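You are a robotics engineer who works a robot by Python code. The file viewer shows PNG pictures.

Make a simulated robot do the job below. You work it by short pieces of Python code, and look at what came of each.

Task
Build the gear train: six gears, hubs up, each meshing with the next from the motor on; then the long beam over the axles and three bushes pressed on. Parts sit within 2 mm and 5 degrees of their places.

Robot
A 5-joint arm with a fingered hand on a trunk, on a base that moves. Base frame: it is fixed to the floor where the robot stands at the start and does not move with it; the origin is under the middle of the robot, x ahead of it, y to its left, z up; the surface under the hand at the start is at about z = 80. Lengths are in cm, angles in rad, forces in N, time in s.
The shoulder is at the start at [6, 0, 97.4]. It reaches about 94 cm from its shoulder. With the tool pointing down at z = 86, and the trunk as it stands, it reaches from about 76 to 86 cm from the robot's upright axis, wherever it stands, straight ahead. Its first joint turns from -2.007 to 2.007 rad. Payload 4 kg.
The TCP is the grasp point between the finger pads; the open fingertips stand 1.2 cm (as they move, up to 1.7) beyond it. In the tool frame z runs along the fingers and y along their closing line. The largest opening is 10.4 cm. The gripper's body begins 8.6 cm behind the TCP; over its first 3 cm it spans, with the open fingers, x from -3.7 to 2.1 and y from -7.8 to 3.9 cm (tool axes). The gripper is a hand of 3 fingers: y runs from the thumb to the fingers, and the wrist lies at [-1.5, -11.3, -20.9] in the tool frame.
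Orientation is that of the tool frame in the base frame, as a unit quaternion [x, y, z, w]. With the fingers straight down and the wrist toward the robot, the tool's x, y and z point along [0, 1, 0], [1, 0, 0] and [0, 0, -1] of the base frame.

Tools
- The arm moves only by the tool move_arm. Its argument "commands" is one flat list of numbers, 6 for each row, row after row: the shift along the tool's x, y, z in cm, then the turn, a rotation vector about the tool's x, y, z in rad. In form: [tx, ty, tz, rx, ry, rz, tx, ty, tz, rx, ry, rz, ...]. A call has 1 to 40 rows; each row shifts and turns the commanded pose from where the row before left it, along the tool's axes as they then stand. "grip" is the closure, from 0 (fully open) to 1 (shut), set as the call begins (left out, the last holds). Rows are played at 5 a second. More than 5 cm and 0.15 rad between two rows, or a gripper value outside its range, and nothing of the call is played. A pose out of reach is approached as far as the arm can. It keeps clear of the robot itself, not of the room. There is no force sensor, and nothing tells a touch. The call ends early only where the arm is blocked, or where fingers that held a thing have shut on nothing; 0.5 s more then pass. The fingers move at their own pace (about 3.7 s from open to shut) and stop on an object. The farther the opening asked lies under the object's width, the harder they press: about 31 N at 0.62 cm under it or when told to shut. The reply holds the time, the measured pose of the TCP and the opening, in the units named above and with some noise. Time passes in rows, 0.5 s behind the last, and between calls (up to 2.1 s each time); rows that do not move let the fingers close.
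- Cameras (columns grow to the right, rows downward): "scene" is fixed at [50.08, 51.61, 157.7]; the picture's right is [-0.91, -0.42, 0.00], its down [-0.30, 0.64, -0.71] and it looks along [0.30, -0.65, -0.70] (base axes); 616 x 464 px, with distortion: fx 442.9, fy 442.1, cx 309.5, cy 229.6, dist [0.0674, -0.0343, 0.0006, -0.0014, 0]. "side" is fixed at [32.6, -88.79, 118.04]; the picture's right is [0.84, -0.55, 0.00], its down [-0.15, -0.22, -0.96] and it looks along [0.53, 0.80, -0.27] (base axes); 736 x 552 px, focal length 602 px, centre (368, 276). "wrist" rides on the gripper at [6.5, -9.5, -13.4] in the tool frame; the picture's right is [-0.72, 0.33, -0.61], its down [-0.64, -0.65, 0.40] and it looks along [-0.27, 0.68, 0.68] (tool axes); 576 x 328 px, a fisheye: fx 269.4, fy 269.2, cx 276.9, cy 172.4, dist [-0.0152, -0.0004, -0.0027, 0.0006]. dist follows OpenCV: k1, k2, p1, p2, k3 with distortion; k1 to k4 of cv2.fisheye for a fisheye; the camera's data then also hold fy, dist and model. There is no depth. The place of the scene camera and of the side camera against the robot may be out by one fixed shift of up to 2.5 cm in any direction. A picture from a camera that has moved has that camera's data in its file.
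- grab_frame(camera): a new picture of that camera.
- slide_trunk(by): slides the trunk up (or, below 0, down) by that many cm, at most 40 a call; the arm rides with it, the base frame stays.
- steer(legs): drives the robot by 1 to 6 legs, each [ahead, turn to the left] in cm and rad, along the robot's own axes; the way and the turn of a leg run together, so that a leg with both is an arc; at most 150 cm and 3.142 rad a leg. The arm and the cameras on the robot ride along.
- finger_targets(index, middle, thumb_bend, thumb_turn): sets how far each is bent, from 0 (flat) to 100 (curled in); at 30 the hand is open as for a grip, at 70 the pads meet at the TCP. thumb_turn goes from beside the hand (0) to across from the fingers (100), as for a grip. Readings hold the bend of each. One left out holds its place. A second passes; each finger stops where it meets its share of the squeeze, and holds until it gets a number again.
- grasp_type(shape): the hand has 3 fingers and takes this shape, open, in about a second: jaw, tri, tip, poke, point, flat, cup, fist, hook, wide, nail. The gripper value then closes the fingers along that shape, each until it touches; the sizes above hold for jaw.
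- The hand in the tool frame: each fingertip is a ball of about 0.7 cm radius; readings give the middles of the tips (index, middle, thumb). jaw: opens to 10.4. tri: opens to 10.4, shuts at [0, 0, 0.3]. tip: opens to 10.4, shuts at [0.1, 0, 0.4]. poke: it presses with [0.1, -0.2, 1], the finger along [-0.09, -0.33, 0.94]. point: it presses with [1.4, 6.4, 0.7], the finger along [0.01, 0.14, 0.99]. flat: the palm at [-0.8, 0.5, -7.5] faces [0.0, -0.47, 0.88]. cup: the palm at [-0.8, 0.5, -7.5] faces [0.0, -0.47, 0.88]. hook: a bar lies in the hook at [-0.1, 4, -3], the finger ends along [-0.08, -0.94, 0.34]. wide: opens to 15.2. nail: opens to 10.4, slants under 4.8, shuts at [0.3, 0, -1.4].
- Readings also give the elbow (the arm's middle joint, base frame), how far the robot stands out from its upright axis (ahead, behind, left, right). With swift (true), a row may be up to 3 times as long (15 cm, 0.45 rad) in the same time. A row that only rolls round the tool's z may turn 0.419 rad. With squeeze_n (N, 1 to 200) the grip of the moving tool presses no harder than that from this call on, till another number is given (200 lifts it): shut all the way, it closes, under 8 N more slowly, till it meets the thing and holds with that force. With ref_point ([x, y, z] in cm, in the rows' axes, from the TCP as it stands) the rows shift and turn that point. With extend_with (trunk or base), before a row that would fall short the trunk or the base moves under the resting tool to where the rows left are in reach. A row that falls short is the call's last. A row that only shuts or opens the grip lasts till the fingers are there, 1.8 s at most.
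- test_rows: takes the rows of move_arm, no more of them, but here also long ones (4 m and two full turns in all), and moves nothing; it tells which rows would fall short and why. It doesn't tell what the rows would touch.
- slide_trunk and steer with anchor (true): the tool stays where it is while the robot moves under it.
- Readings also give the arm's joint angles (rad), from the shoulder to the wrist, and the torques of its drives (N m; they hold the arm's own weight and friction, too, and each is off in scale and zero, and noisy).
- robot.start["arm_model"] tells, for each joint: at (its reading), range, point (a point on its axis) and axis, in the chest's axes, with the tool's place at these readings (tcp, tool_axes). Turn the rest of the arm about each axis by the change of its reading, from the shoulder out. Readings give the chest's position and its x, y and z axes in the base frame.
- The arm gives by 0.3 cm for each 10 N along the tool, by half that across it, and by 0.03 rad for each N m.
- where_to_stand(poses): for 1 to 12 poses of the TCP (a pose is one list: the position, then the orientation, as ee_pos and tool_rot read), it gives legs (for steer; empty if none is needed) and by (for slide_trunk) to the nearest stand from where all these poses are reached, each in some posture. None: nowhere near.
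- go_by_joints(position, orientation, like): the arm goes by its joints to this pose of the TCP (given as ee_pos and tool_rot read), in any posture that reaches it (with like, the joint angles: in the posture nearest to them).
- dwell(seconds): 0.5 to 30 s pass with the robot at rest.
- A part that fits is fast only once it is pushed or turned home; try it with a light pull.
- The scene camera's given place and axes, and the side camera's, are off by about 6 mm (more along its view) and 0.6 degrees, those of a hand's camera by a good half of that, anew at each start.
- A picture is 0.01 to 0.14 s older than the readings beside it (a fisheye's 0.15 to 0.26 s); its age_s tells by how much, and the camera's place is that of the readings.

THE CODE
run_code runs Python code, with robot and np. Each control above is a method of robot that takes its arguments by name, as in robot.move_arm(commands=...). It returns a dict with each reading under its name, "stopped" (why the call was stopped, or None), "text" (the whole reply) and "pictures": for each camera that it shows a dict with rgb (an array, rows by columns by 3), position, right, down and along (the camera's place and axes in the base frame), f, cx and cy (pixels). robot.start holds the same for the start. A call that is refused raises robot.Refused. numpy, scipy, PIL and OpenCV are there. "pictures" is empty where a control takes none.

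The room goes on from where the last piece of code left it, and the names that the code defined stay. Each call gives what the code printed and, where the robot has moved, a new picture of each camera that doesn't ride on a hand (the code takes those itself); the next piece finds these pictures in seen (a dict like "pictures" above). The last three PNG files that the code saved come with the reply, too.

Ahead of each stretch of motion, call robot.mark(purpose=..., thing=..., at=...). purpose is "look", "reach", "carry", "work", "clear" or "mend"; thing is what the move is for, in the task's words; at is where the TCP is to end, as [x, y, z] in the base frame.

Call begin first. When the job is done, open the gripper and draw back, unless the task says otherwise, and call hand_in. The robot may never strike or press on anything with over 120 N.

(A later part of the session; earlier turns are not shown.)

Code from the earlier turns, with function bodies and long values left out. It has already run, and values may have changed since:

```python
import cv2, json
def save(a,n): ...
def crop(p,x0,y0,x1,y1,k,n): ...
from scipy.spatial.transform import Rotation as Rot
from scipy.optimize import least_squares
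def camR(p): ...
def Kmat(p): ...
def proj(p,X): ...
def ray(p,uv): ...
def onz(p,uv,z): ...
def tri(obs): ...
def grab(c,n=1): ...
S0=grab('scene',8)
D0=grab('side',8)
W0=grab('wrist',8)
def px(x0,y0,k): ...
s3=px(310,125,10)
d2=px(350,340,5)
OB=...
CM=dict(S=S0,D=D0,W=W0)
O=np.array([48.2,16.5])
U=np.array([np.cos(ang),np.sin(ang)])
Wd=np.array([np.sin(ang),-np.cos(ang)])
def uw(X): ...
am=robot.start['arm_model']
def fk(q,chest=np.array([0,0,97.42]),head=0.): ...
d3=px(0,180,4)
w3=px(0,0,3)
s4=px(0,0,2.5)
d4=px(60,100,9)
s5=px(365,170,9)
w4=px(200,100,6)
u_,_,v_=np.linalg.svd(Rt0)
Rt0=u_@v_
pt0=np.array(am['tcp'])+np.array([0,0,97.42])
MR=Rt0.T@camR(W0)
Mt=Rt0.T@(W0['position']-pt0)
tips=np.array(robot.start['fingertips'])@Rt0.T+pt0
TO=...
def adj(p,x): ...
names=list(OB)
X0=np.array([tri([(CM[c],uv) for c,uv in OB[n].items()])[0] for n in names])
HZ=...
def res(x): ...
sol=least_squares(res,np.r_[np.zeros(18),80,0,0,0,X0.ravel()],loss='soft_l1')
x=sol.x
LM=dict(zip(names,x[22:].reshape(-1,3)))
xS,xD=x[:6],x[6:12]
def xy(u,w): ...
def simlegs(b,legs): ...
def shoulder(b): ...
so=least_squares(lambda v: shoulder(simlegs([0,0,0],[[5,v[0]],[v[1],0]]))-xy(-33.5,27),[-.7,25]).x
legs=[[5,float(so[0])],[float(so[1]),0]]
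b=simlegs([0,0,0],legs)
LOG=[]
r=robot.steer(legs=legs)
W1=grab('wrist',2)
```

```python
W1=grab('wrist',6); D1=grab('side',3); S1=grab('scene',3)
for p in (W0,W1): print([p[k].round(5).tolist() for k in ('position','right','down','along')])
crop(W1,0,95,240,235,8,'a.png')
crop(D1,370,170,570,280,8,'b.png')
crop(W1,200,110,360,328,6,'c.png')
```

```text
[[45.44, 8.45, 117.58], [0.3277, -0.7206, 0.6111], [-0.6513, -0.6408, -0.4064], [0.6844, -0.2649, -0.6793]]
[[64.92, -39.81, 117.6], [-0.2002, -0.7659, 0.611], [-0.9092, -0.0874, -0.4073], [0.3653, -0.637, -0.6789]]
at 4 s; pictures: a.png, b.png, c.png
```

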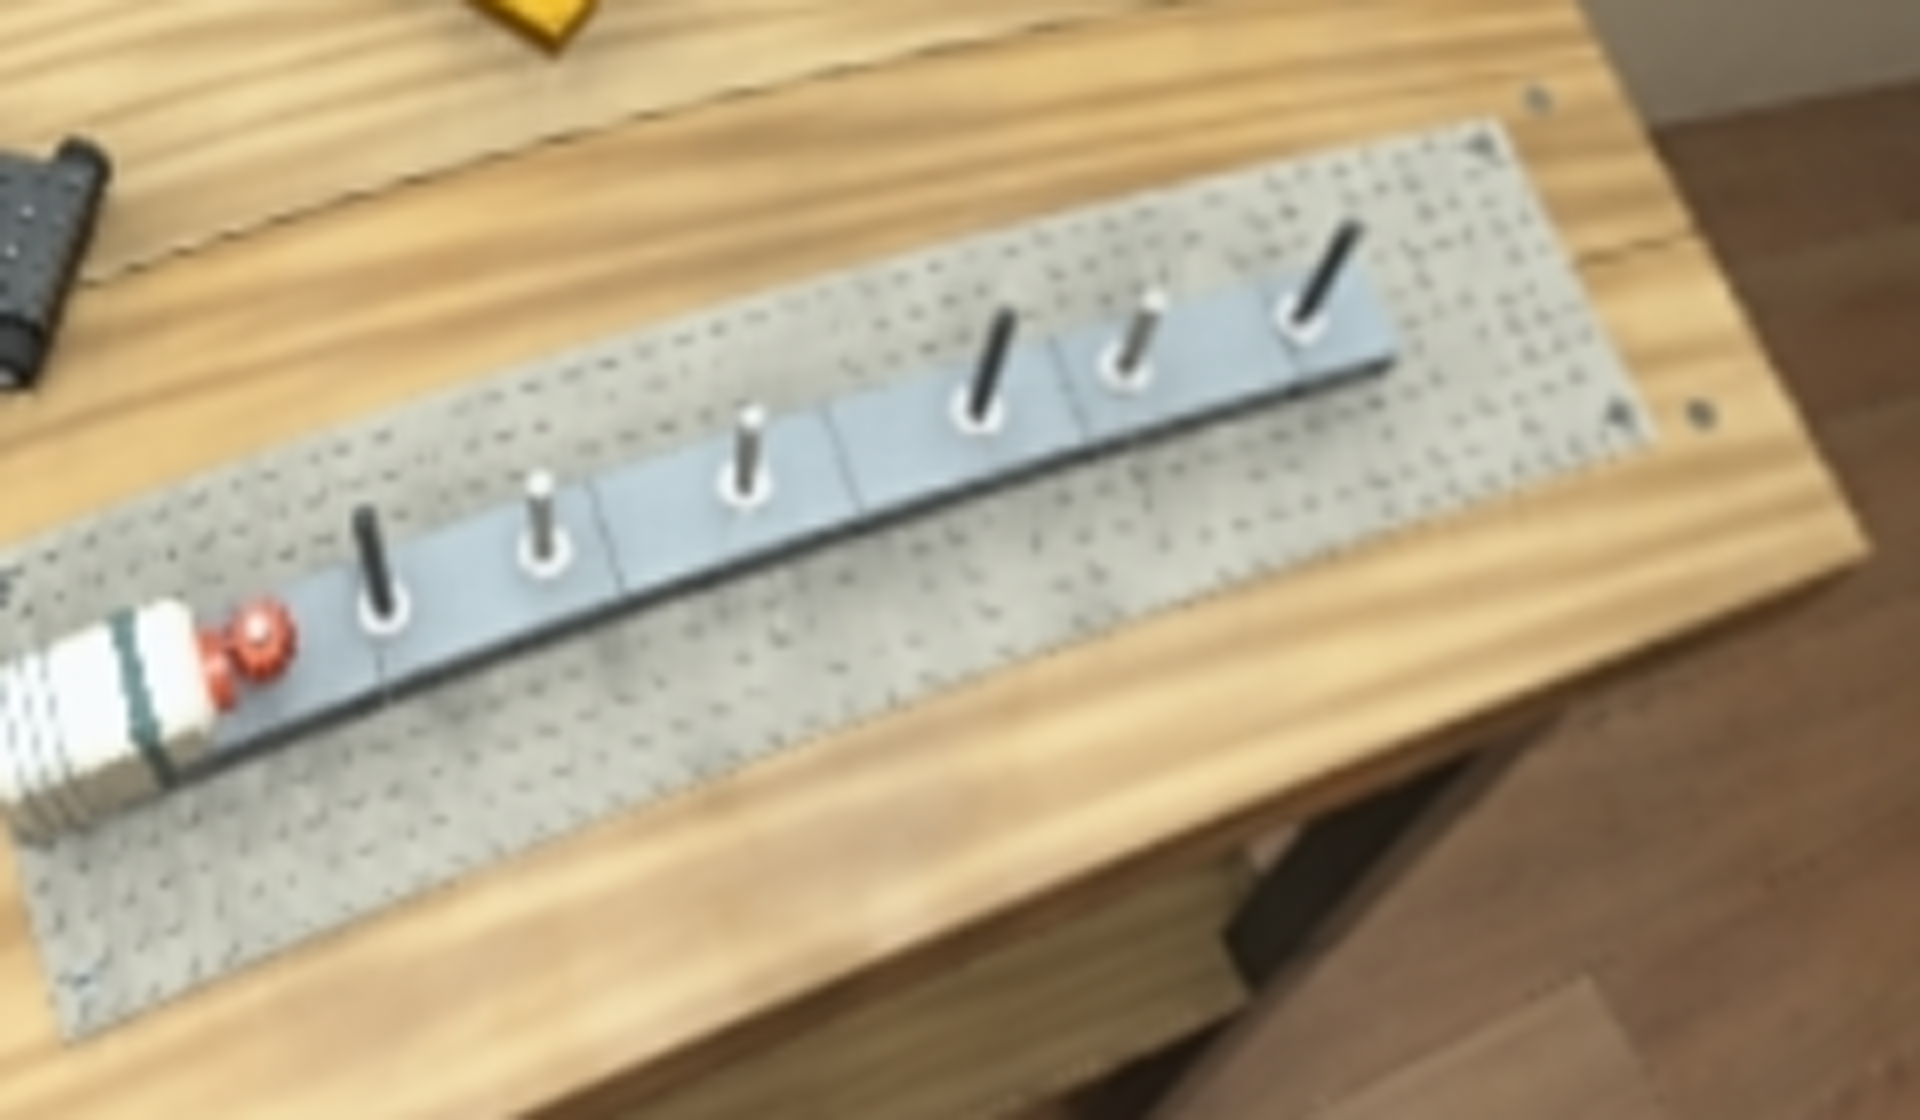

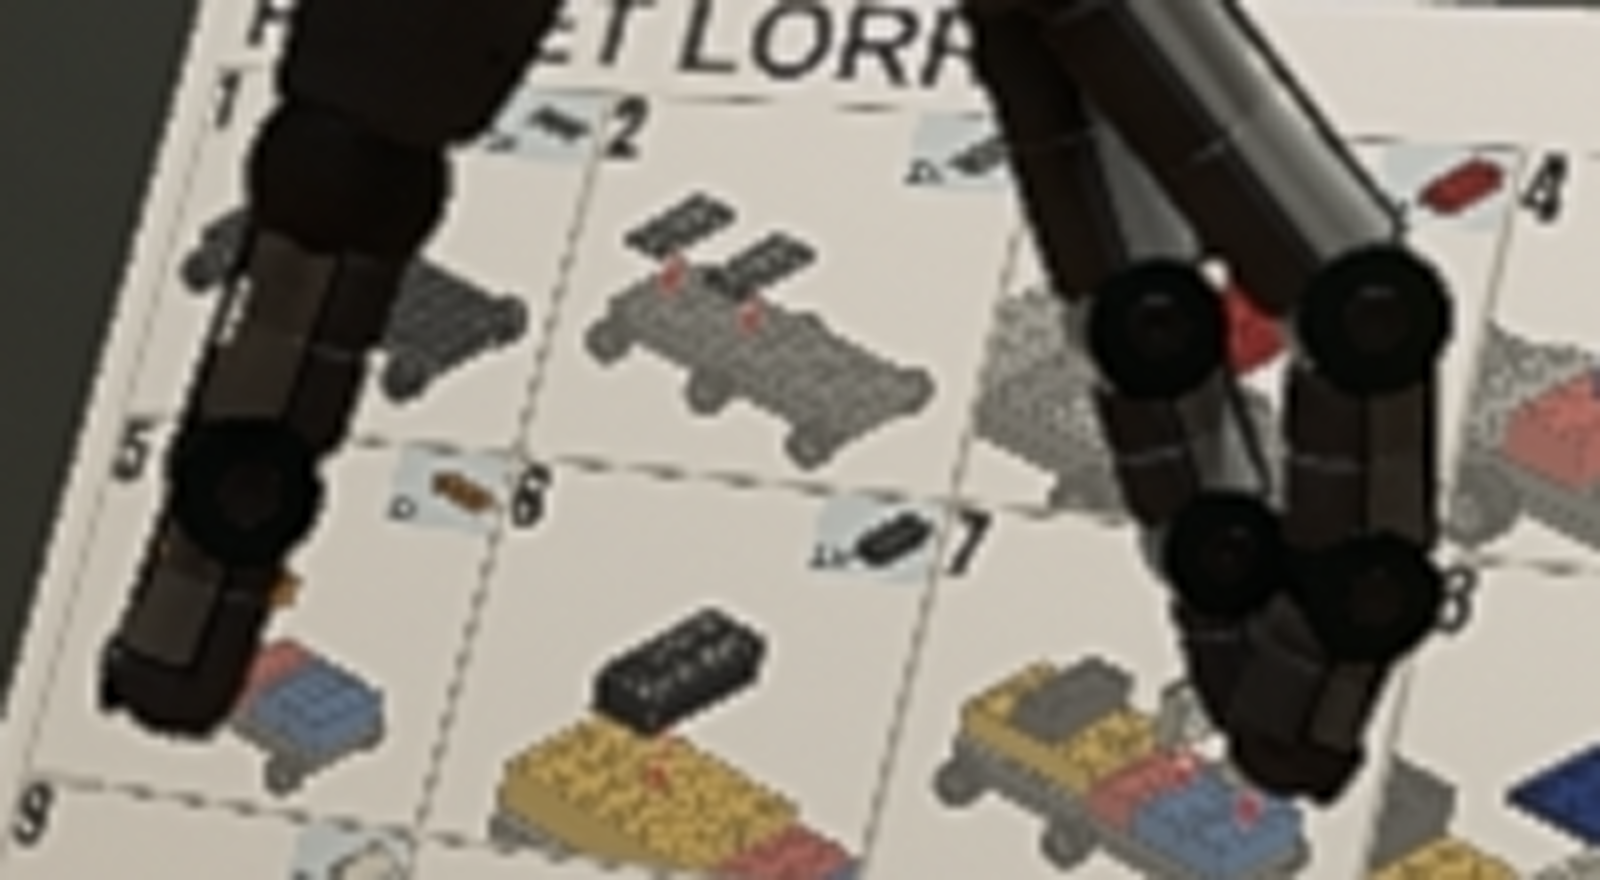

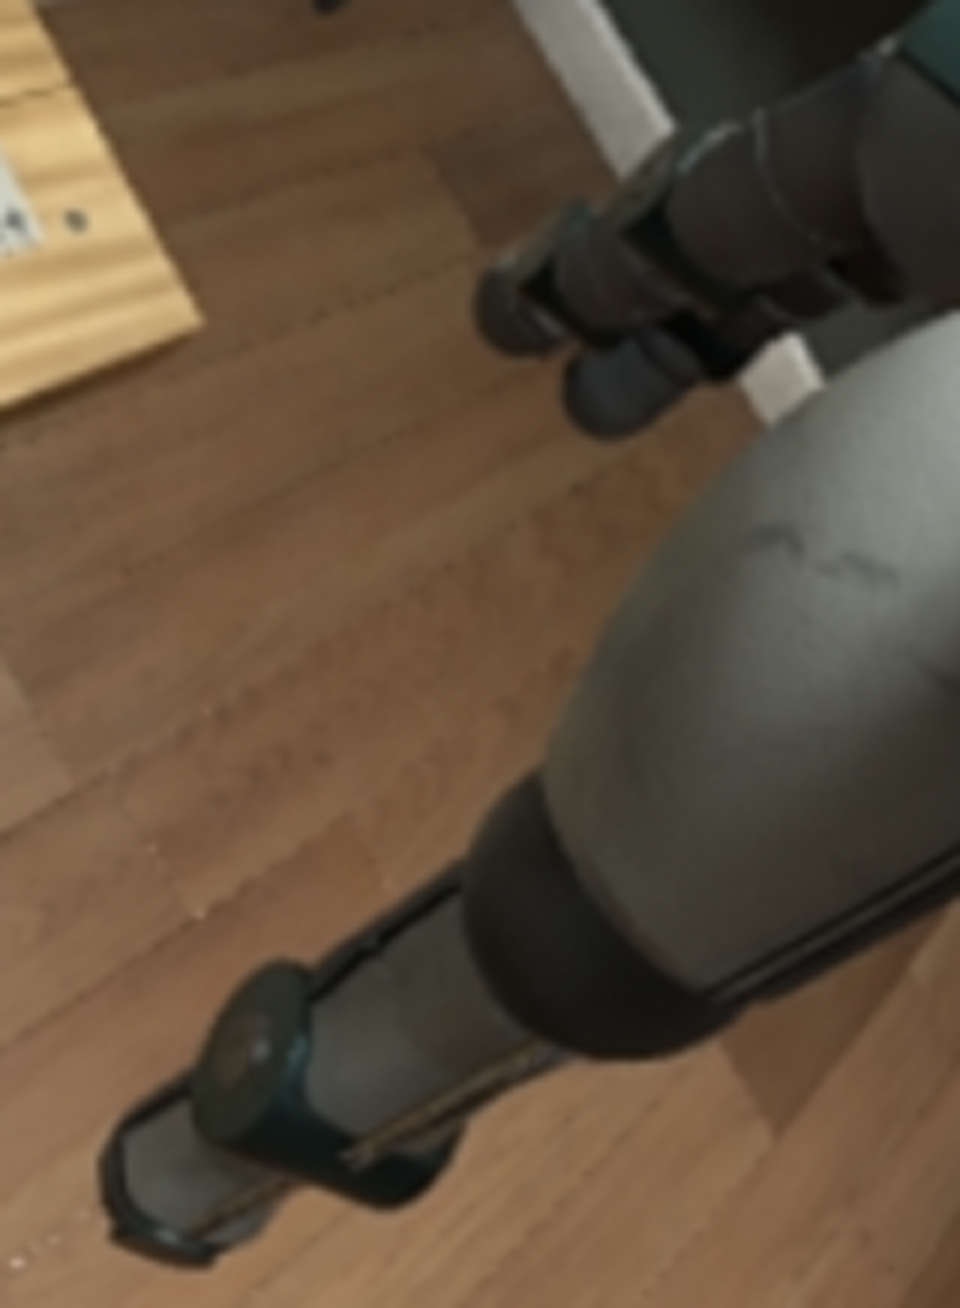

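```python
Mt=np.array([6.54,-9.53,-13.42])
def toolpose(p):
    R=camR(p)@MR.T; return p['position']-R@Mt,R
LAT=1.52
def setSH(rs):
    global SH
    SH=np.mean([np.array(r['chest position'][:2])+6*np.array(r['chest axes'][0][:2]) for r in rs],0); return SH
setSH([LOG[0]])
def Rdown(P,pitch=0.):
    d=np.array(P[:2])-SH; h=np.arctan2(d[1],d[0])-np.arcsin(LAT/np.linalg.norm(d))
    R=np.array([[-np.sin(h),np.cos(h),0],[np.cos(h),np.sin(h),0],[0,0,-1.]]).T
    return R@Rot.from_rotvec([-pitch,0,0]).as_matrix()
CP,CR=toolpose(W1); CPITCH=0.
def pol(P): d=np.array(P[:2])-SH; return np.array([np.linalg.norm(d),np.arctan2(d[1],d[0]),P[2]])
def unpol(q): return np.array([SH[0]+q[0]*np.cos(q[1]),SH[1]+q[0]*np.sin(q[1]),q[2]])
def path(pts,v=4.,a=1.5,pitch=None,rad=3.,line=False):
    # pts: via points and the end; rounded corners, eased speed (cm a row)
    pitch=CPITCH if pitch is None else pitch
    pts=[CP]+[np.array(p,float) for p in pts]
    f,g=((lambda p:np.array(p)),(lambda p:p)) if line else (pol,unpol)
    Q=[f(p) for p in pts]; L=[max(np.linalg.norm(pts[i+1]-pts[i]),1e-6) for i in range(len(pts)-1)]
    dense=[Q[0]]; T=np.linspace(0,1,40)[1:,None]
    for i in range(1,len(Q)):
        if i<len(Q)-1:
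            A=Q[i]+(Q[i-1]-Q[i])*min(.5,rad/L[i-1]); B=Q[i]+(Q[i+1]-Q[i])*min(.5,rad/L[i])
            dense+=list(dense[-1]+(A-dense[-1])*T); dense+=list((1-T)**2*A+2*T*(1-T)*Q[i]+T**2*B)
        else: dense+=list(dense[-1]+(Q[i]-dense[-1])*T)
    D=np.array([g(q) for q in dense]); s=np.r_[0,np.cumsum(np.linalg.norm(np.diff(D,axis=0),axis=1))]
    n=1
    while True:
        k=np.arange(1,n+1); st=np.minimum(np.minimum(k,k[::-1])*a-a*.4,v)
        if st.sum()>=s[-1] and abs(pitch-CPITCH)*st.max()/st.sum()<.09: break
        n+=1
    fr=np.cumsum(st)/st.sum()
    out=[]
    for t in fr:
        P=np.array([np.interp(t*s[-1],s,D[:,j]) for j in range(3)]); out.append((P,Rdown(P,CPITCH+(pitch-CPITCH)*t)))
    return out
def rows(poses):
    p,R=CP,CR; o=[]
    for P,Rn in poses:
        o+=list(R.T@(P-p))+list(Rot.from_matrix(R.T@Rn).as_rotvec()); p,R=P,Rn
    return [float(x) for x in o]
PAIRS=[]
def state(r,n=2):
    global WL,TP,TR
    LOG.append(r); WL=grab('wrist',n); TP,TR=toolpose(WL); WL['r']={k:v for k,v in r.items() if k!='pictures'}; PAIRS.append((WL,CP.copy(),CR.copy()))
    print('t',r['t'],'stop',r['stopped'],'cmd',CP,'tcp',TP,'ee',r['ee_pos'],'err(tool)',CR.T@(TP-CP),'rot',Rot.from_matrix(CR.T@TR).as_rotvec().round(4).tolist())
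    print('  gap',r['finger_gap'],'bend',r['bend'],'tips',r['fingertips'],'q',r['joint angles'],'tq',r['joint torques'],'chest',r['chest position'])
def play(poses,hold=0,**kw):
    global CP,CR
    c=rows(poses)+[0.]*6*hold
    r=robot.move_arm(commands=c,**kw)
    if poses: CP,CR=poses[-1][0].copy(),poses[-1][1].copy()
    state(r); return r
def go(pts,v=4.,a=1.5,pitch=None,rad=3.,line=False,**kw):
    global CPITCH
    r=play(path(pts,v,a,pitch,rad,line),**kw)
    if pitch is not None: CPITCH=pitch
    return r
hov=LM['tan']+[0,0,4.5]
ps=path([hov+[0,-3,3],hov]); print(len(ps)); print(robot.test_rows(commands=rows(ps+[(LM['tan'],Rdown(LM['tan']))]))['text'])
for n in ['black','a6t','grey']:
    P=LM[n]+[0,0,5]; print(n,pol(P),robot.test_rows(commands=rows(path([P])))['text'])
```

```text
14
every row is in reach
fingertips at the last pose, as now bent (base frame): [[75.6, -8.6, 81.4], [76.1, -10.2, 81.3], [64.3, -11.8, 81.6]]
black [76.868  0.479 86.741] every row is in reach
fingertips at the last pose, as now bent (base frame): [[102.3, 16.8, 86.4], [103.2, 15.3, 86.3], [92.1, 11.0, 86.5]]
a6t [66.444 -0.458 89.995] every row is in reach
fingertips at the last pose, as now bent (base frame): [[94.2, -53.3, 89.6], [93.5, -54.8, 89.5], [83.5, -48.4, 89.7]]
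grey [43.312  0.489 86.746] every row is in reach
fingertips at the last pose, as now bent (base frame): [[72.4, 1.7, 86.4], [73.2, 0.2, 86.3], [62.1, -4.0, 86.5]]
at 4 s; pictures: scene, side
```

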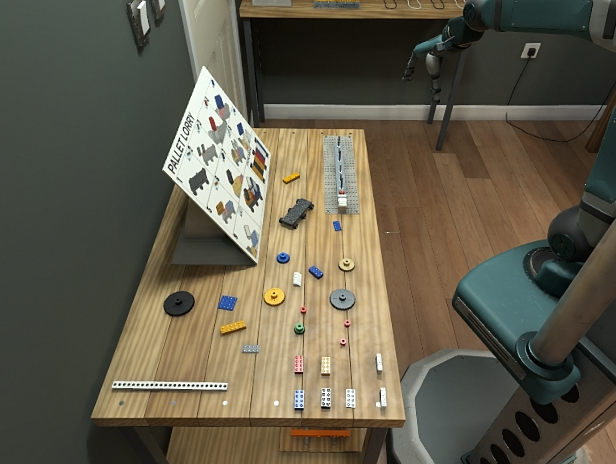

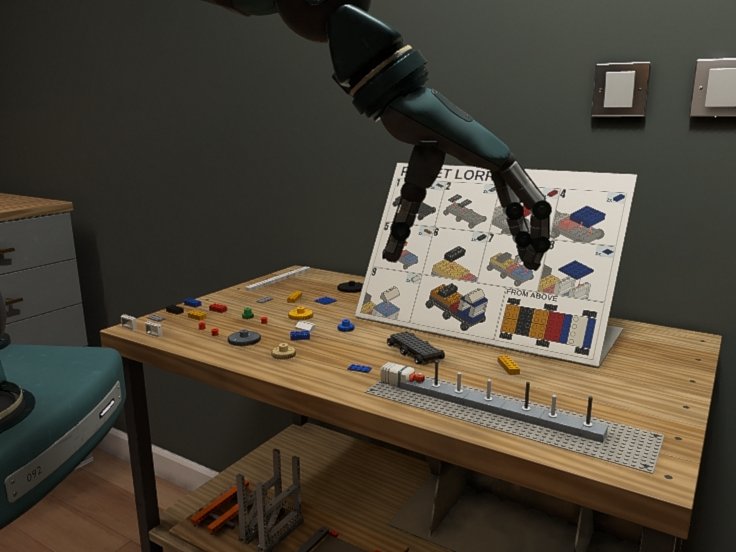

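```python
HUB=np.array([-0.2,0.0,0.])   # where the hub is to lie in the tool frame
def over(P,z,off=None):
    off=HUB if off is None else off
    T=np.array([P[0],P[1],z])
    for _ in range(3): T=np.array([P[0],P[1],z])-Rdown(T)@np.array([off[0],off[1],0])
    return T
hov=over(LM['tan'],85.0)
robot.mark(purpose='reach',thing='first gear (tan)',at=over(LM['tan'],82.2).tolist())
r=go([hov+[0.5,-4,4],hov],grip=0.72)
W2=WL
crop(W2,0,0,576,328,3,'a.png')
D2=grab('side',3); crop(D2,230,270,350,370,9,'b.png')
crop(W2,190,150,330,280,8,'c.png')
```

```text
t 7.1 stop None cmd [ 69.979 -10.196  85.   ] tcp [ 69.911 -10.162  84.772] ee [70.04, -10.33, 84.85] err(tool) [ 0.049 -0.059  0.228] rot [0.0015, -0.001, 0.0007]
  gap 2.91 bend [59.0, 59.0, 59.0, 100.0] tips [[0.56, 2.15, 0.45], [-1.22, 2.25, 0.41], [-0.03, -2.33, 0.29]] q [-0.915, 0.061, 0.0, 2.402, 0.0, 0.033, -0.003] tq [-0.69, -9.34, -0.22, -5.81, 0.05, -0.67, 0.07] chest [24.48, -17.88, 97.24]
at 7 s; pictures: scene, side, a.png, b.png, c.png
```

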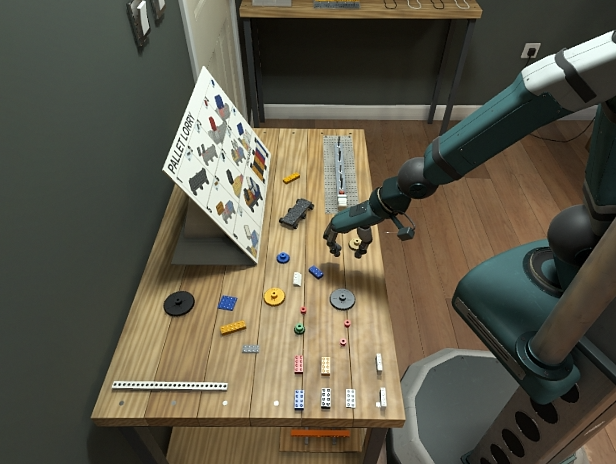

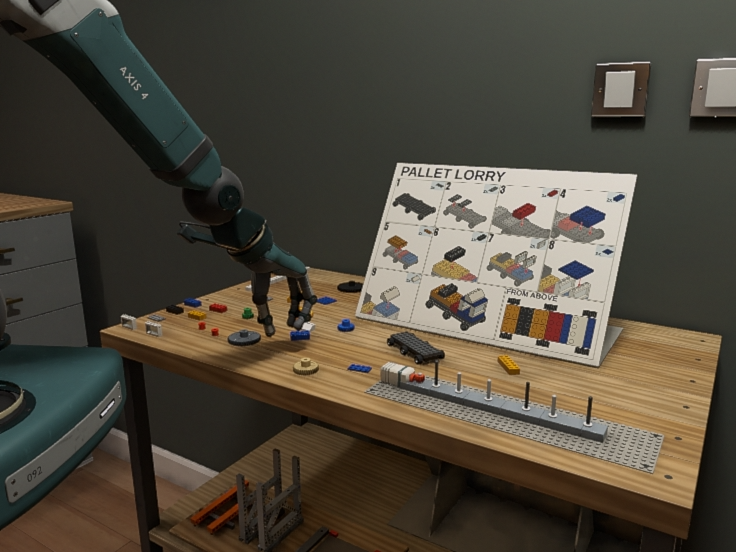

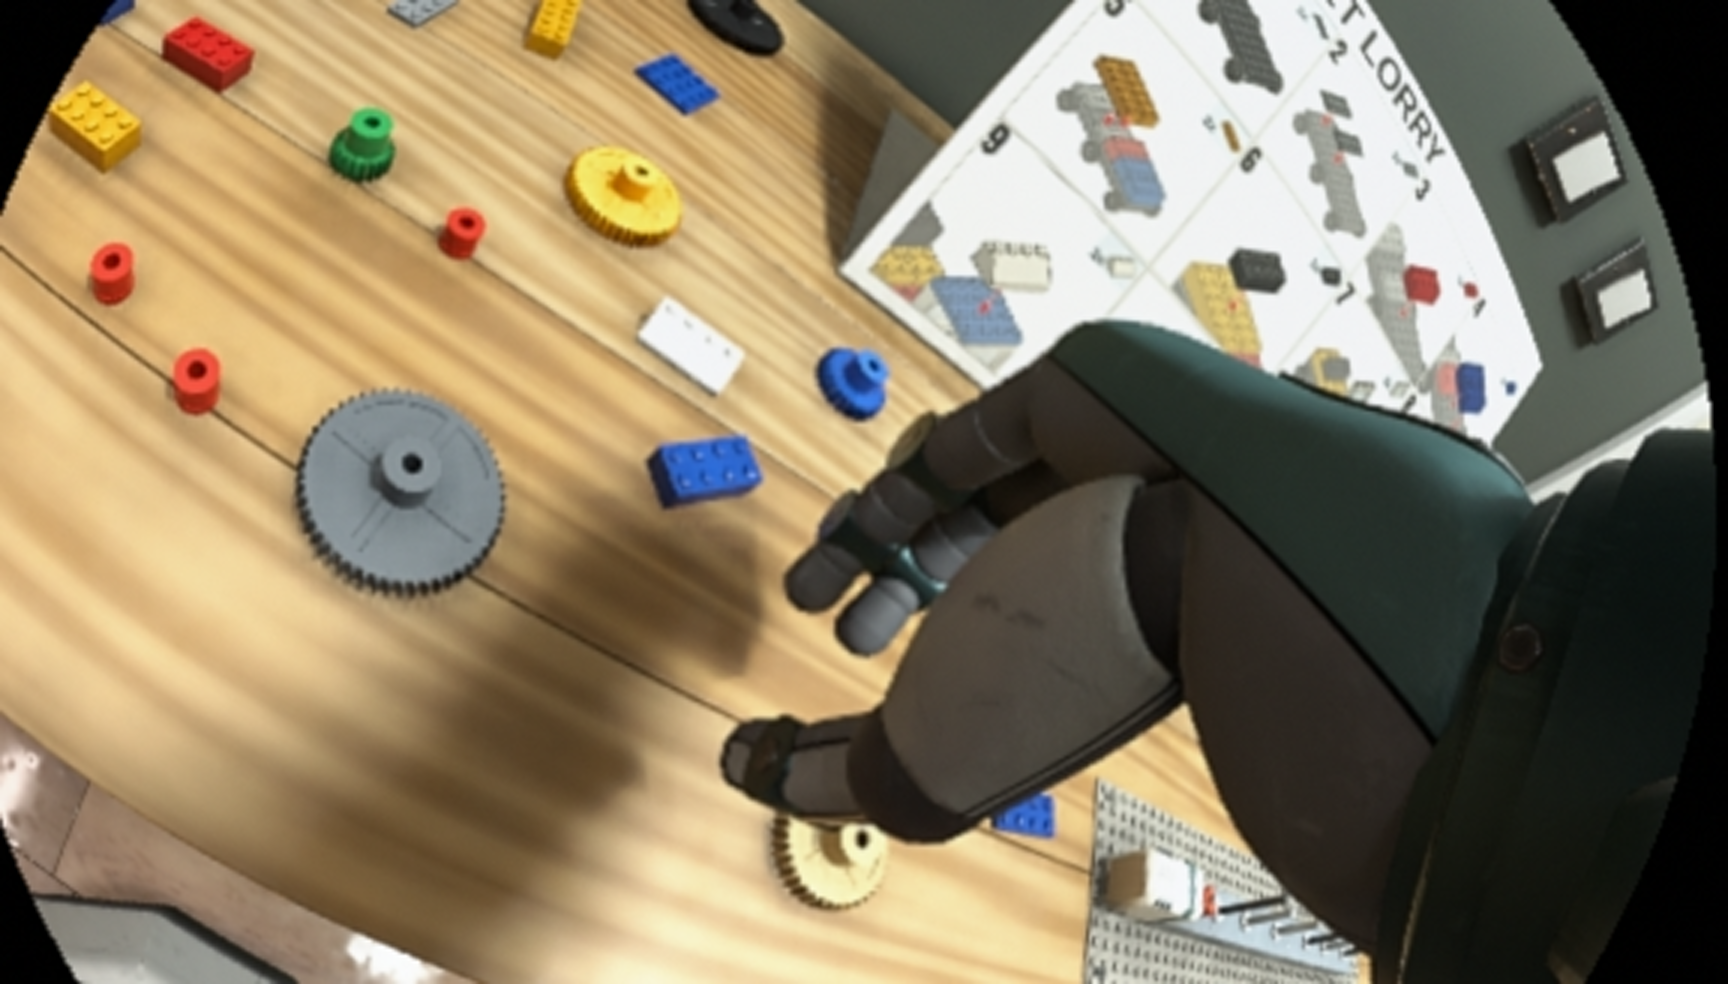

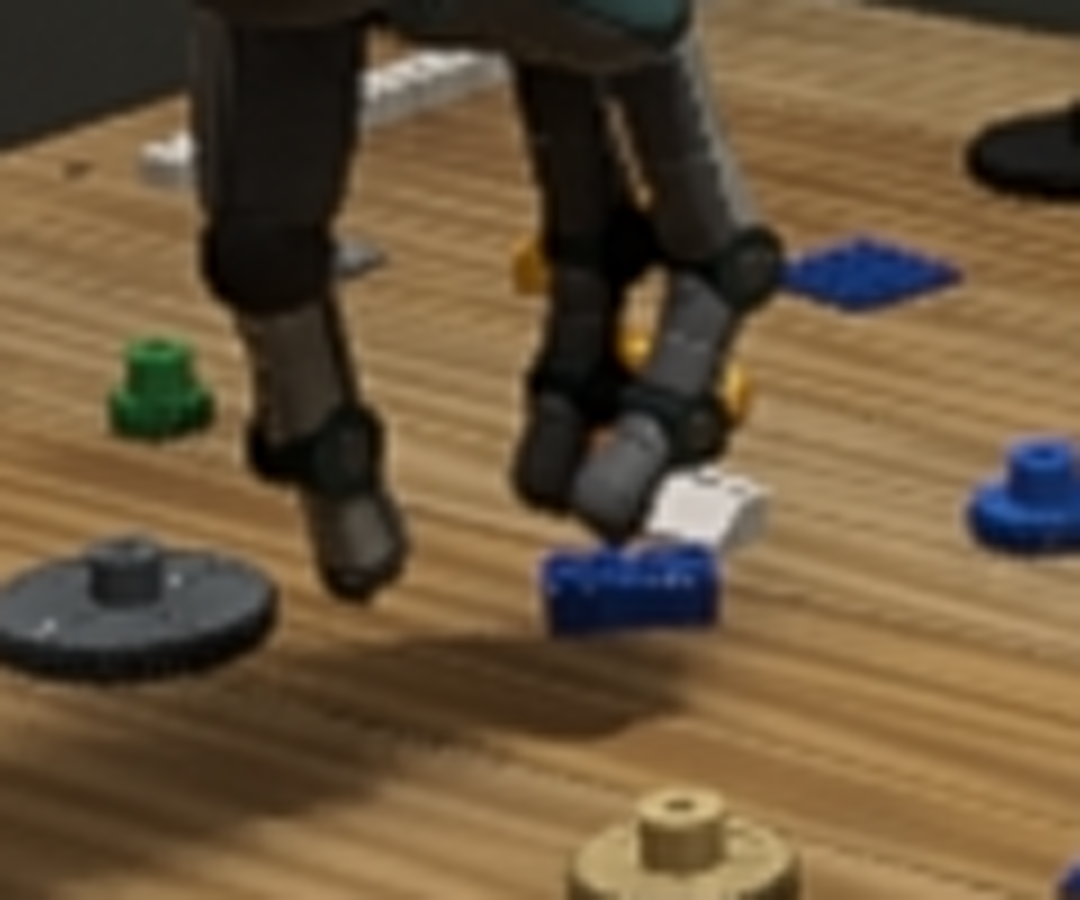

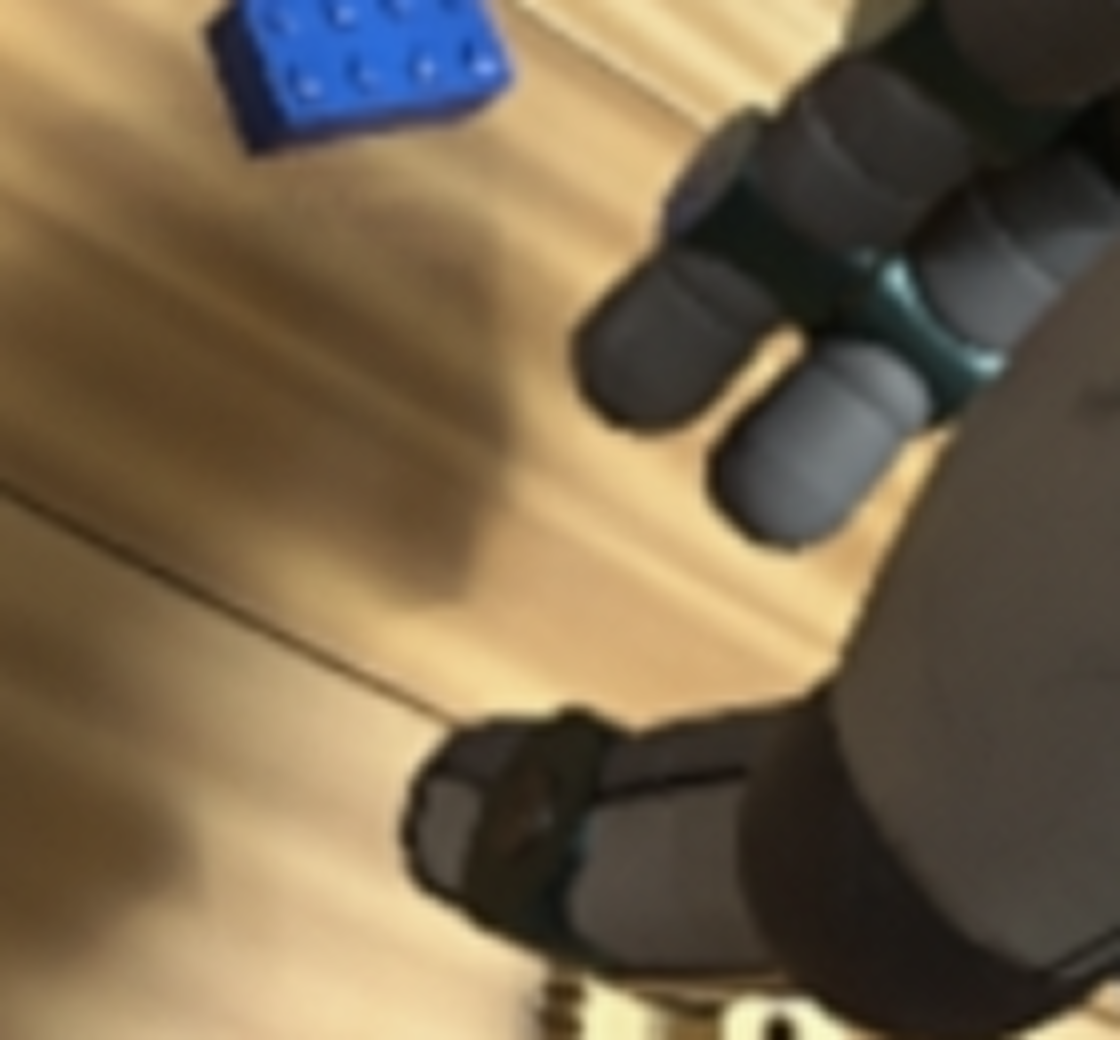

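```python
S2=grab('scene',4); W2b=grab('wrist',4); print(W2b['position'],W2['position'])
df=np.abs(S2['f32']-S0['f32']).max(2); dd=np.abs(D2['f32']-D0['f32']).max(2)
a=np.zeros((552,616+736),np.uint8); a[:464,:616]=np.clip(df*4,0,255); a[:,616:]=np.clip(dd*4,0,255); save(a,'a.png')
crop(W2b,10,20,310,210,6,'b.png')
crop(W2b,240,240,470,328,8,'c.png')
```

```text
[59.13 -6.02 98.2 ] [59.13 -6.02 98.2 ]
at 7 s; pictures: a.png, b.png, c.png
```

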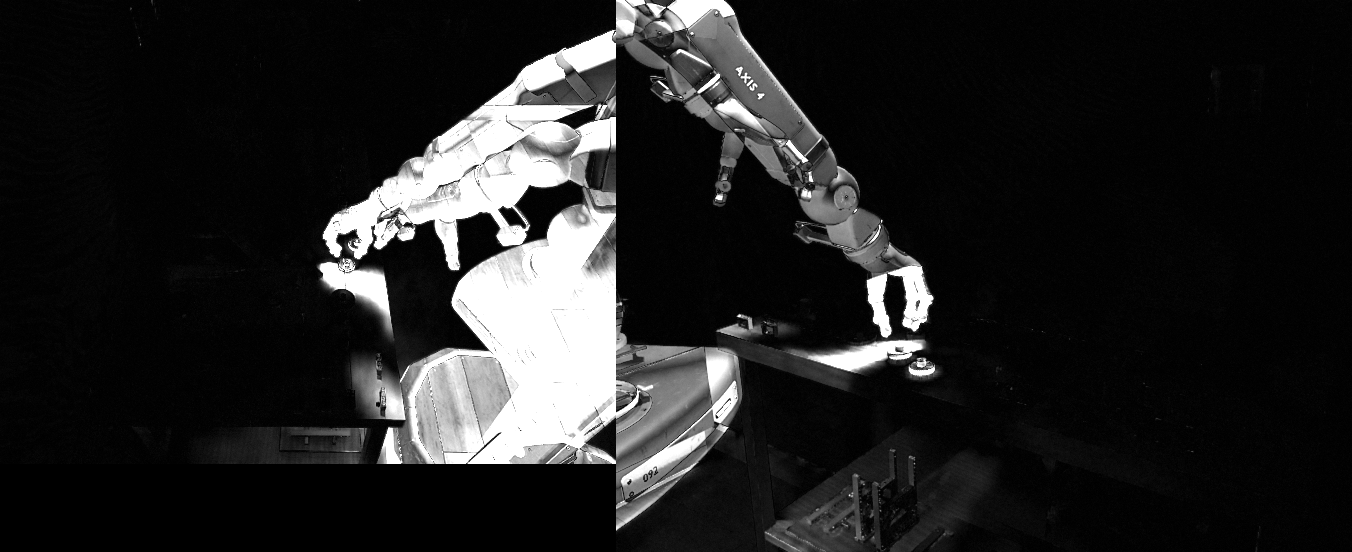

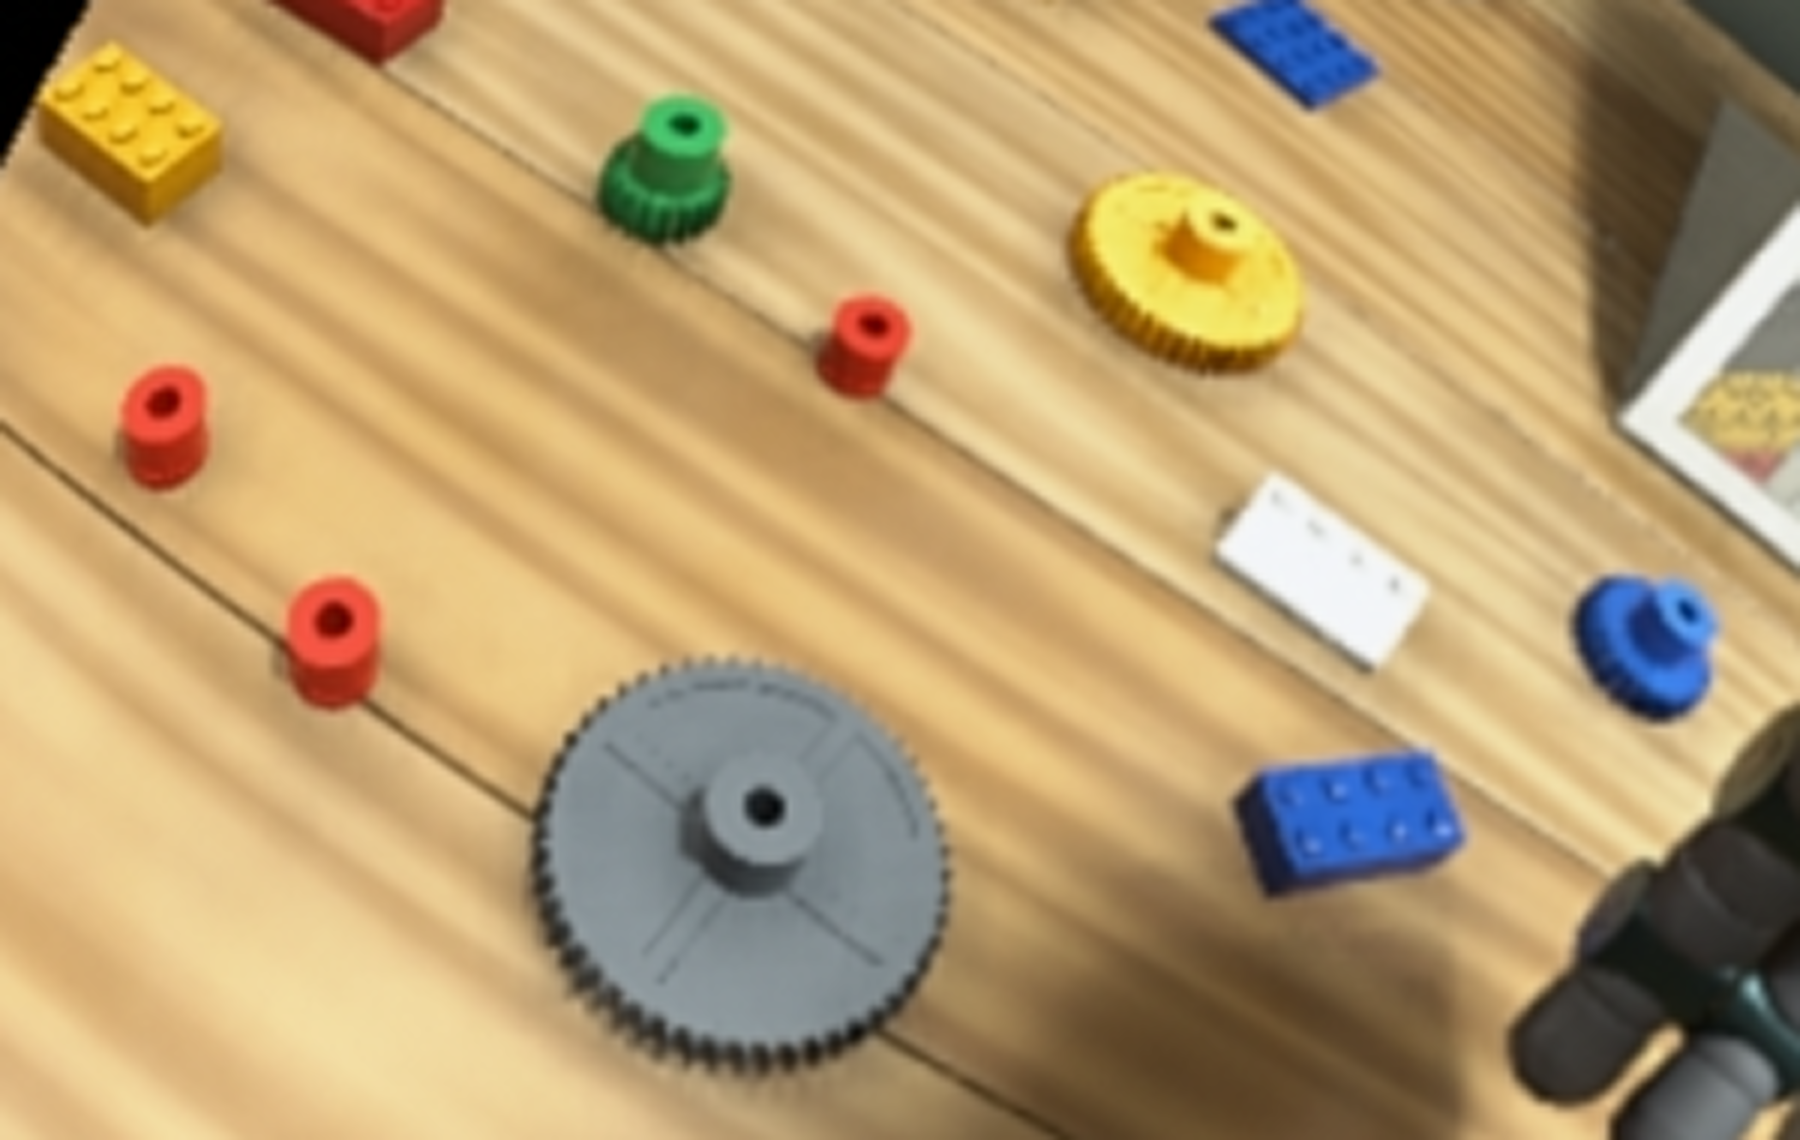

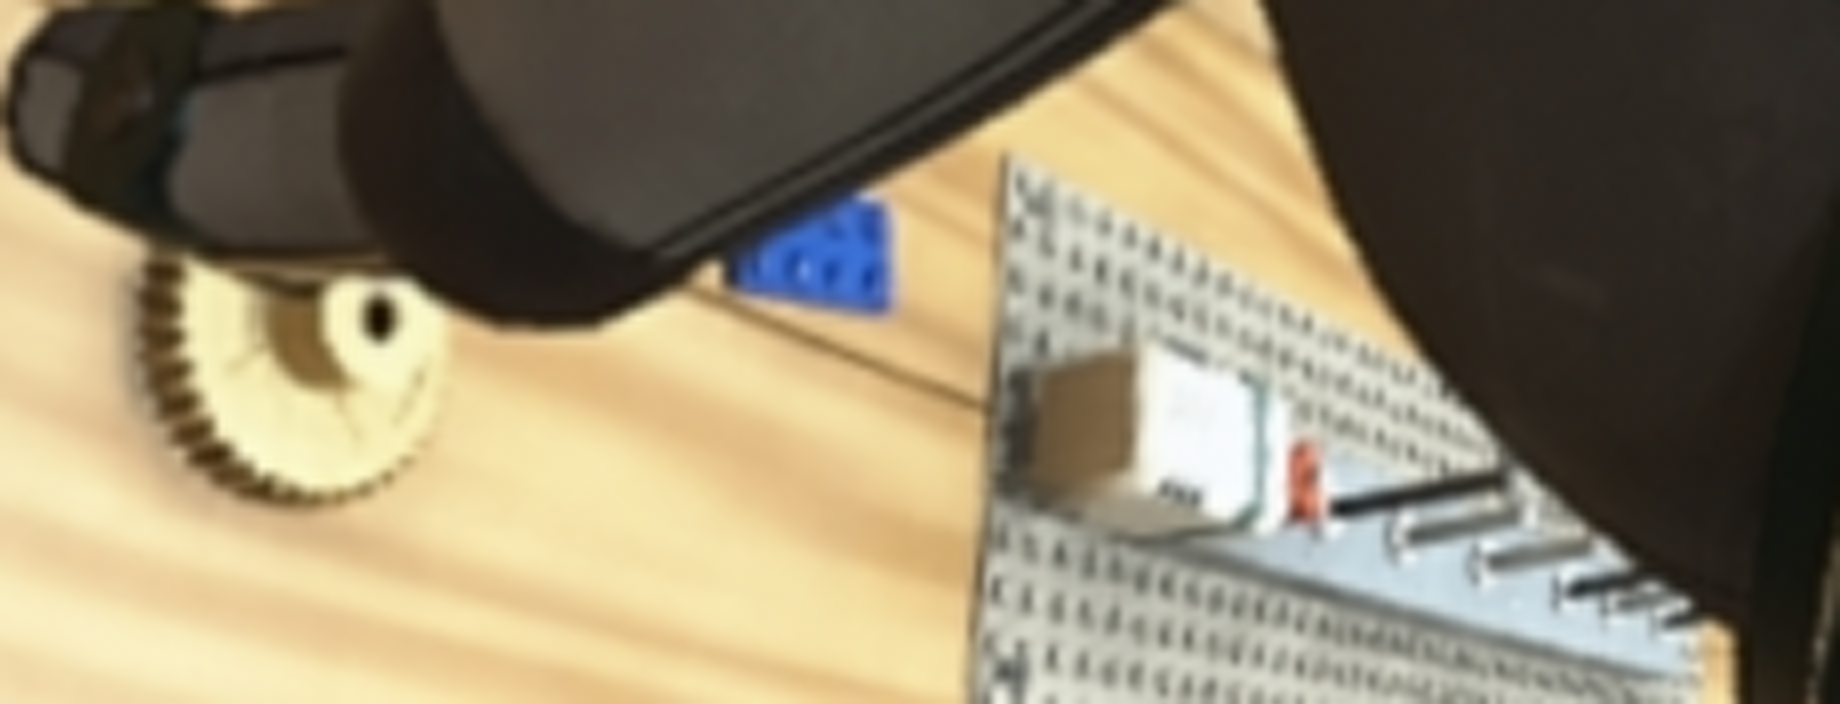

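```python
from scipy.sparse import lil_matrix
WV={'W':W0,'W1':W1,'W2':W2b}
def add(cam,f,**kw):
    for n,p in kw.items(): OB.setdefault(n,{})[cam]=f(*p)
add('W1',px(0,95,8),a1b=(384,607),a1t=(366,516),a2b=(545,551),a2t=(540,482),a3b=(745,484),a3t=(752,417),a4b=(979,411),a4t=(1006,318),a5b=(1127,366),a5t=(1156,301),a6b=(1302,316),a6t=(1351,229),pl4=(1482,147),pl3=(1619,413),cFR=(1873,546),m1=(1701,413),m2=(1537,99))
add('D',d2,a2b=(545,254),a2t=(547,165),a3b=(692,291),a3t=(696,201),a5b=(1014,375),a5t=(1021,279),m1=(1592,685),m2=(1640,492))
add('S',s3,m1=(403,85),m2=(120,82))
add('W2',px(10,20,6),green=(685,124),b1=(874,324),b2=(335,620),b3=(164,402),yellow=(1223,222),grey=(765,807),blue=(1687,611))
add('W2',px(240,240,8),tan2=(380,318)); add('D',px(230,270,9),tan2=(682,805))
TIPO=[('W',robot.start['fingertips'],TO),
 ('W1',LOG[0]['fingertips'],[{},dict(D=px(370,170,8)(1295,738)),dict(D=px(370,170,8)(177,672))]),
 ('W2',LOG[1]['fingertips'],[dict(W=px(190,150,8)(648,360),D=px(230,270,9)(551,473)),dict(W=px(190,150,8)(785,474),D=px(230,270,9)(612,500)),dict(W=px(190,150,8)(493,815),D=px(230,270,9)(360,553))])]
HC=dict(blue='g',tan='g',tan2='g',black='g',yellow='g',grey='g',green='g',b1='b',b2='b',b3='b',h0='m',h24='m',**{k:'t' for k in 'n1 n2 n3 n4 m1 m2 cFL cBL cFR'.split()})
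AOFF=np.array([0,3.2,7.2,12,15.2,19.2]); TALL=[1,0,0,1,0,1]
def wadj(p,xw=None,e=np.zeros(6)):
    xw=xW if xw is None else xw
    _,R=toolpose(p); return adj(p,np.r_[R@xw[:3],R@xw[3:]]+e)
def bundle(sp=.03,sr=.0008):
    global xS,xD,xW,LM,AX,ZH,AXZ,EW
    names=[n for n in OB if not(n[0]=='a' and len(n)==3)]; ws=list(WV); nw=len(ws)
    C0=dict(S=adj(S0,xS),D=adj(D0,xD),**WV)
    X0=np.array([tri([(C0[c],uv) for c,uv in OB[n].items()])[0] for n in names])
    def unpack(x):
        e=x[31:31+6*nw].reshape(-1,6); C=dict(S=adj(S0,x[0:6]),D=adj(D0,x[6:12])); C.update({w:wadj(WV[w],x[12:18],e[i]) for i,w in enumerate(ws)})
        L=dict(zip(names,x[31+6*nw:].reshape(-1,3))); a=x[25:31]
        for i in range(6):
            q=a[:2]+AOFF[i]*np.array([np.cos(a[2]),np.sin(a[2])]); L['a%db'%(i+1)]=np.r_[q,a[3]]; L['a%dt'%(i+1)]=np.r_[q,a[4+TALL[i]]]
        return C,L,e,dict(zip('tgbm',x[21:25]))
    def res(x,show=False):
        C,L,e,Z=unpack(x); sh=x[18:21]; r=[]
        for c in C:
            ns=[n for n in OB if c in OB[n]]
            if not ns: continue
            d=proj(C[c],[L[n] for n in ns])-np.array([OB[n][c] for n in ns])
            sg=np.array([.8 if (n[0]=='c' or n[:2]=='bT') else .5 if n[:2]=='pl' else .22 for n in ns])
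            r+=list((d/sg[:,None]).ravel())
            if show: print(c,'rms',np.sqrt((d**2).mean()).round(2),{n:v.round(1).tolist() for n,v in zip(ns,d) if abs(v).max()>.55})
        r+=[(L[n][2]-Z[h])/.02 for n,h in HC.items() if n in L]
        for w,ft,os_ in TIPO:
            p,R=toolpose(WV[w]); ee=e[ws.index(w)]; cw=WV[w]['position']
            for t,o in zip(ft,os_):
                T=cw+ee[:3]+Rot.from_rotvec(ee[3:]).apply(p+R@np.array(t)-cw)
                for c in o:
                    d=proj(C[w if c=='W' else c],T)[0]-o[c]; r+=list(d/1.)
                    if show: print('  tip',w,c,d.round(1),end='')
        r+=list((x[0:3]-sh)/.5)+list((x[6:9]-sh)/.5)+list(x[3:6]/.008)+list(x[9:12]/.008)+list(x[12:15]/.3)+list(x[15:18]/.006)+list(sh/1.5)
        r+=list((e/np.r_[[sp]*3,[sr]*3]).ravel())
        return np.array(r)
    sol=least_squares(res,np.r_[xS,xD,np.zeros(6),.6,0,-1.8,80,81.8,81,80.6,80.78,-33.55,-1.146,81.65,84,85,np.zeros(6*nw),X0.ravel()],loss='soft_l1',x_scale='jac',max_nfev=40);x=sol.x
    res(x,True); xS,xD,xW=x[:6],x[6:12],x[12:18]; C,LM,EW,ZH=unpack(x); AX=np.array([LM['a%dt'%(i+1)] for i in range(6)]); AXZ=x[25:31]
    sd=np.sqrt(np.diag(np.linalg.inv(sol.jac.T@sol.jac)))
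    print('\ncost',sol.cost,'\n',x[:18].reshape(3,6).round(4).tolist(),'sd',sd[12:18],ZH,AXZ,sd[21:31],'\n',(EW*[1,1,1,100,100,100]))
bundle()
for n in HC: print(n,LM[n])
```

```text
S rms 0.18 {'bTR': [0.2, -1.0]}
D rms 0.37 {'cFR': [0.2, -1.5], 'tan2': [-2.4, -0.3]}
W rms 0.94 {'cFR': [0.3, 5.5]}
W1 rms 0.19 {}
W2 rms 0.1 {}
  tip W S [ 0.1 -0.1]  tip W D [0.4 0.5]  tip W W [ 0.1 -0.2]  tip W D [-0.2  0.4]  tip W W [-0.7 -0. ]  tip W S [ 0.5 -0.5]  tip W D [-0.9  0.7]  tip W W [ 1.4 -3.1]  tip W1 D [ 0.9 -0.5]  tip W1 D [ 1.3 -0.6]  tip W2 W [-1.9  0.6]  tip W2 D [-0.2  0.9]  tip W2 W [-0.1  0.2]  tip W2 D [1.1 0.2]  tip W2 W [0.8 1.3]  tip W2 D [ 0.3 -0.5]
cost 84.85343701477981 
 [[0.7744, 0.3199, -1.8174, 0.0024, 0.0094, -0.0038], [0.8364, 0.046, -1.8679, 0.0023, 0.002, -0.0044], [-0.2889, 0.2439, 0.1496, 0.0054, 0.0007, 0.0063]] sd [0.056 0.052 0.062 0.002 0.002 0.002] {'t': np.float64(80.00451284334896), 'g': np.float64(81.6482514596865), 'b': np.float64(80.9860727554713), 'm': np.float64(80.58305560389852)} [ 80.595 -33.514  -1.149  81.462  83.908  84.81 ] [0.077 0.072 0.072 0.1   0.057 0.073 0.002 0.072 0.071 0.071] 
 [[ 0.004  0.014 -0.001  0.026 -0.003  0.01 ]
 [ 0.014  0.007 -0.058  0.088  0.002 -0.032]
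 [-0.021 -0.026  0.085 -0.061 -0.043  0.008]]
blue [83.635 -6.041 81.653]
tan [ 69.913 -10.276  81.658]
tan2 [ 70.437 -15.711  81.154]
black [97.277 13.836 81.641]
yellow [80.389  4.271 81.647]
grey [67.29  -1.187 81.654]
green [72.211  9.152 81.659]
b1 [73.44   4.821 80.975]
b2 [64.197  3.92  80.99 ]
b3 [63.403  8.159 80.992]
h0 [79.13  25.011 80.585]
h24 [96.692 32.602 80.581]
n1 [93.744 34.582 80.004]
n2 [85.67  30.978 80.003]
n3 [77.66  27.355 80.003]
n4 [69.644 23.729 80.002]
m1 [ 88.48  -60.883  80.009]
m2 [ 96.477 -57.265  80.012]
cFL [48.62  16.924 80.003]
cBL [96.636 38.586 80.005]
cFR [ 85.534 -65.011  80.   ]
at 7 s; pictures: none, as the robot has not moved
```

```python
OB['cFR']['W']=w4(1278,1110)
def SS(p): return adj(p,xS)
def DD(p): return adj(p,xD)
def circ(c,r,n=60,R=np.eye(3)):
    t=np.linspace(0,2*np.pi,n); return np.array(c)+np.c_[r*np.cos(t),r*np.sin(t),0*t]@R.T
def view(p,c,half,k,lines=(),gam=1.):
    uv=proj(p,c)[0] if len(c)==3 else np.array(c); hx,hy=(half,half) if np.isscalar(half) else half
    x0,y0=int(round(uv[0]))-hx,int(round(uv[1]))-hy
    A=np.pad(p['rgb'],((200,200),(200,200),(0,0)))
    b=cv2.resize(A[y0+200:y0+200+2*hy,x0+200:x0+200+2*hx],None,fx=k,fy=k,interpolation=cv2.INTER_CUBIC)
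    if gam!=1: b=(255*(b/255.)**gam).astype(np.uint8)
    for L in lines:
        col=(255,0,255)
        if isinstance(L,tuple): L,col=L
        q=((proj(p,L)-[x0,y0]+.5)*k-.5)
        if len(q)==1: cv2.circle(b,tuple((q[0]*16).astype(int).tolist()),32,col,-1,cv2.LINE_AA,4)
        else: cv2.polylines(b,[(q*16).astype(np.int32)],False,col,1,cv2.LINE_AA,4)
    print('view px(%d,%d,%g)'%(x0,y0,k)); return b
def hcat(*ims):
    h=max(i.shape[0] for i in ims); return np.hstack([np.pad(i,((0,h-i.shape[0]),(0,0),(0,0))) for i in ims])
D3=DD(grab('side',3));S3=SS(grab('scene',3));W3=wadj(grab('wrist',2))
print(onz(D3,OB['tan2']['D'],81.65),onz(W3,OB['tan2']['W2'],81.65))
c=onz(W3,OB['tan2']['W2'],81.65)[0]; Ls=[circ(c,.7),circ(c-[0,0,.85],1.85)]
save(hcat(view(D3,c,25,12,Ls),view(S3,c,20,15,Ls),view(W3,c,30,10,Ls)),'a.png')
```

```text
[[ 70.152 -17.019  81.65 ]] [[ 70.049 -15.33   81.65 ]]
view px(274,330,12)
view px(334,226,15)
view px(257,249,10)
at 7 s; pictures: a.png
```

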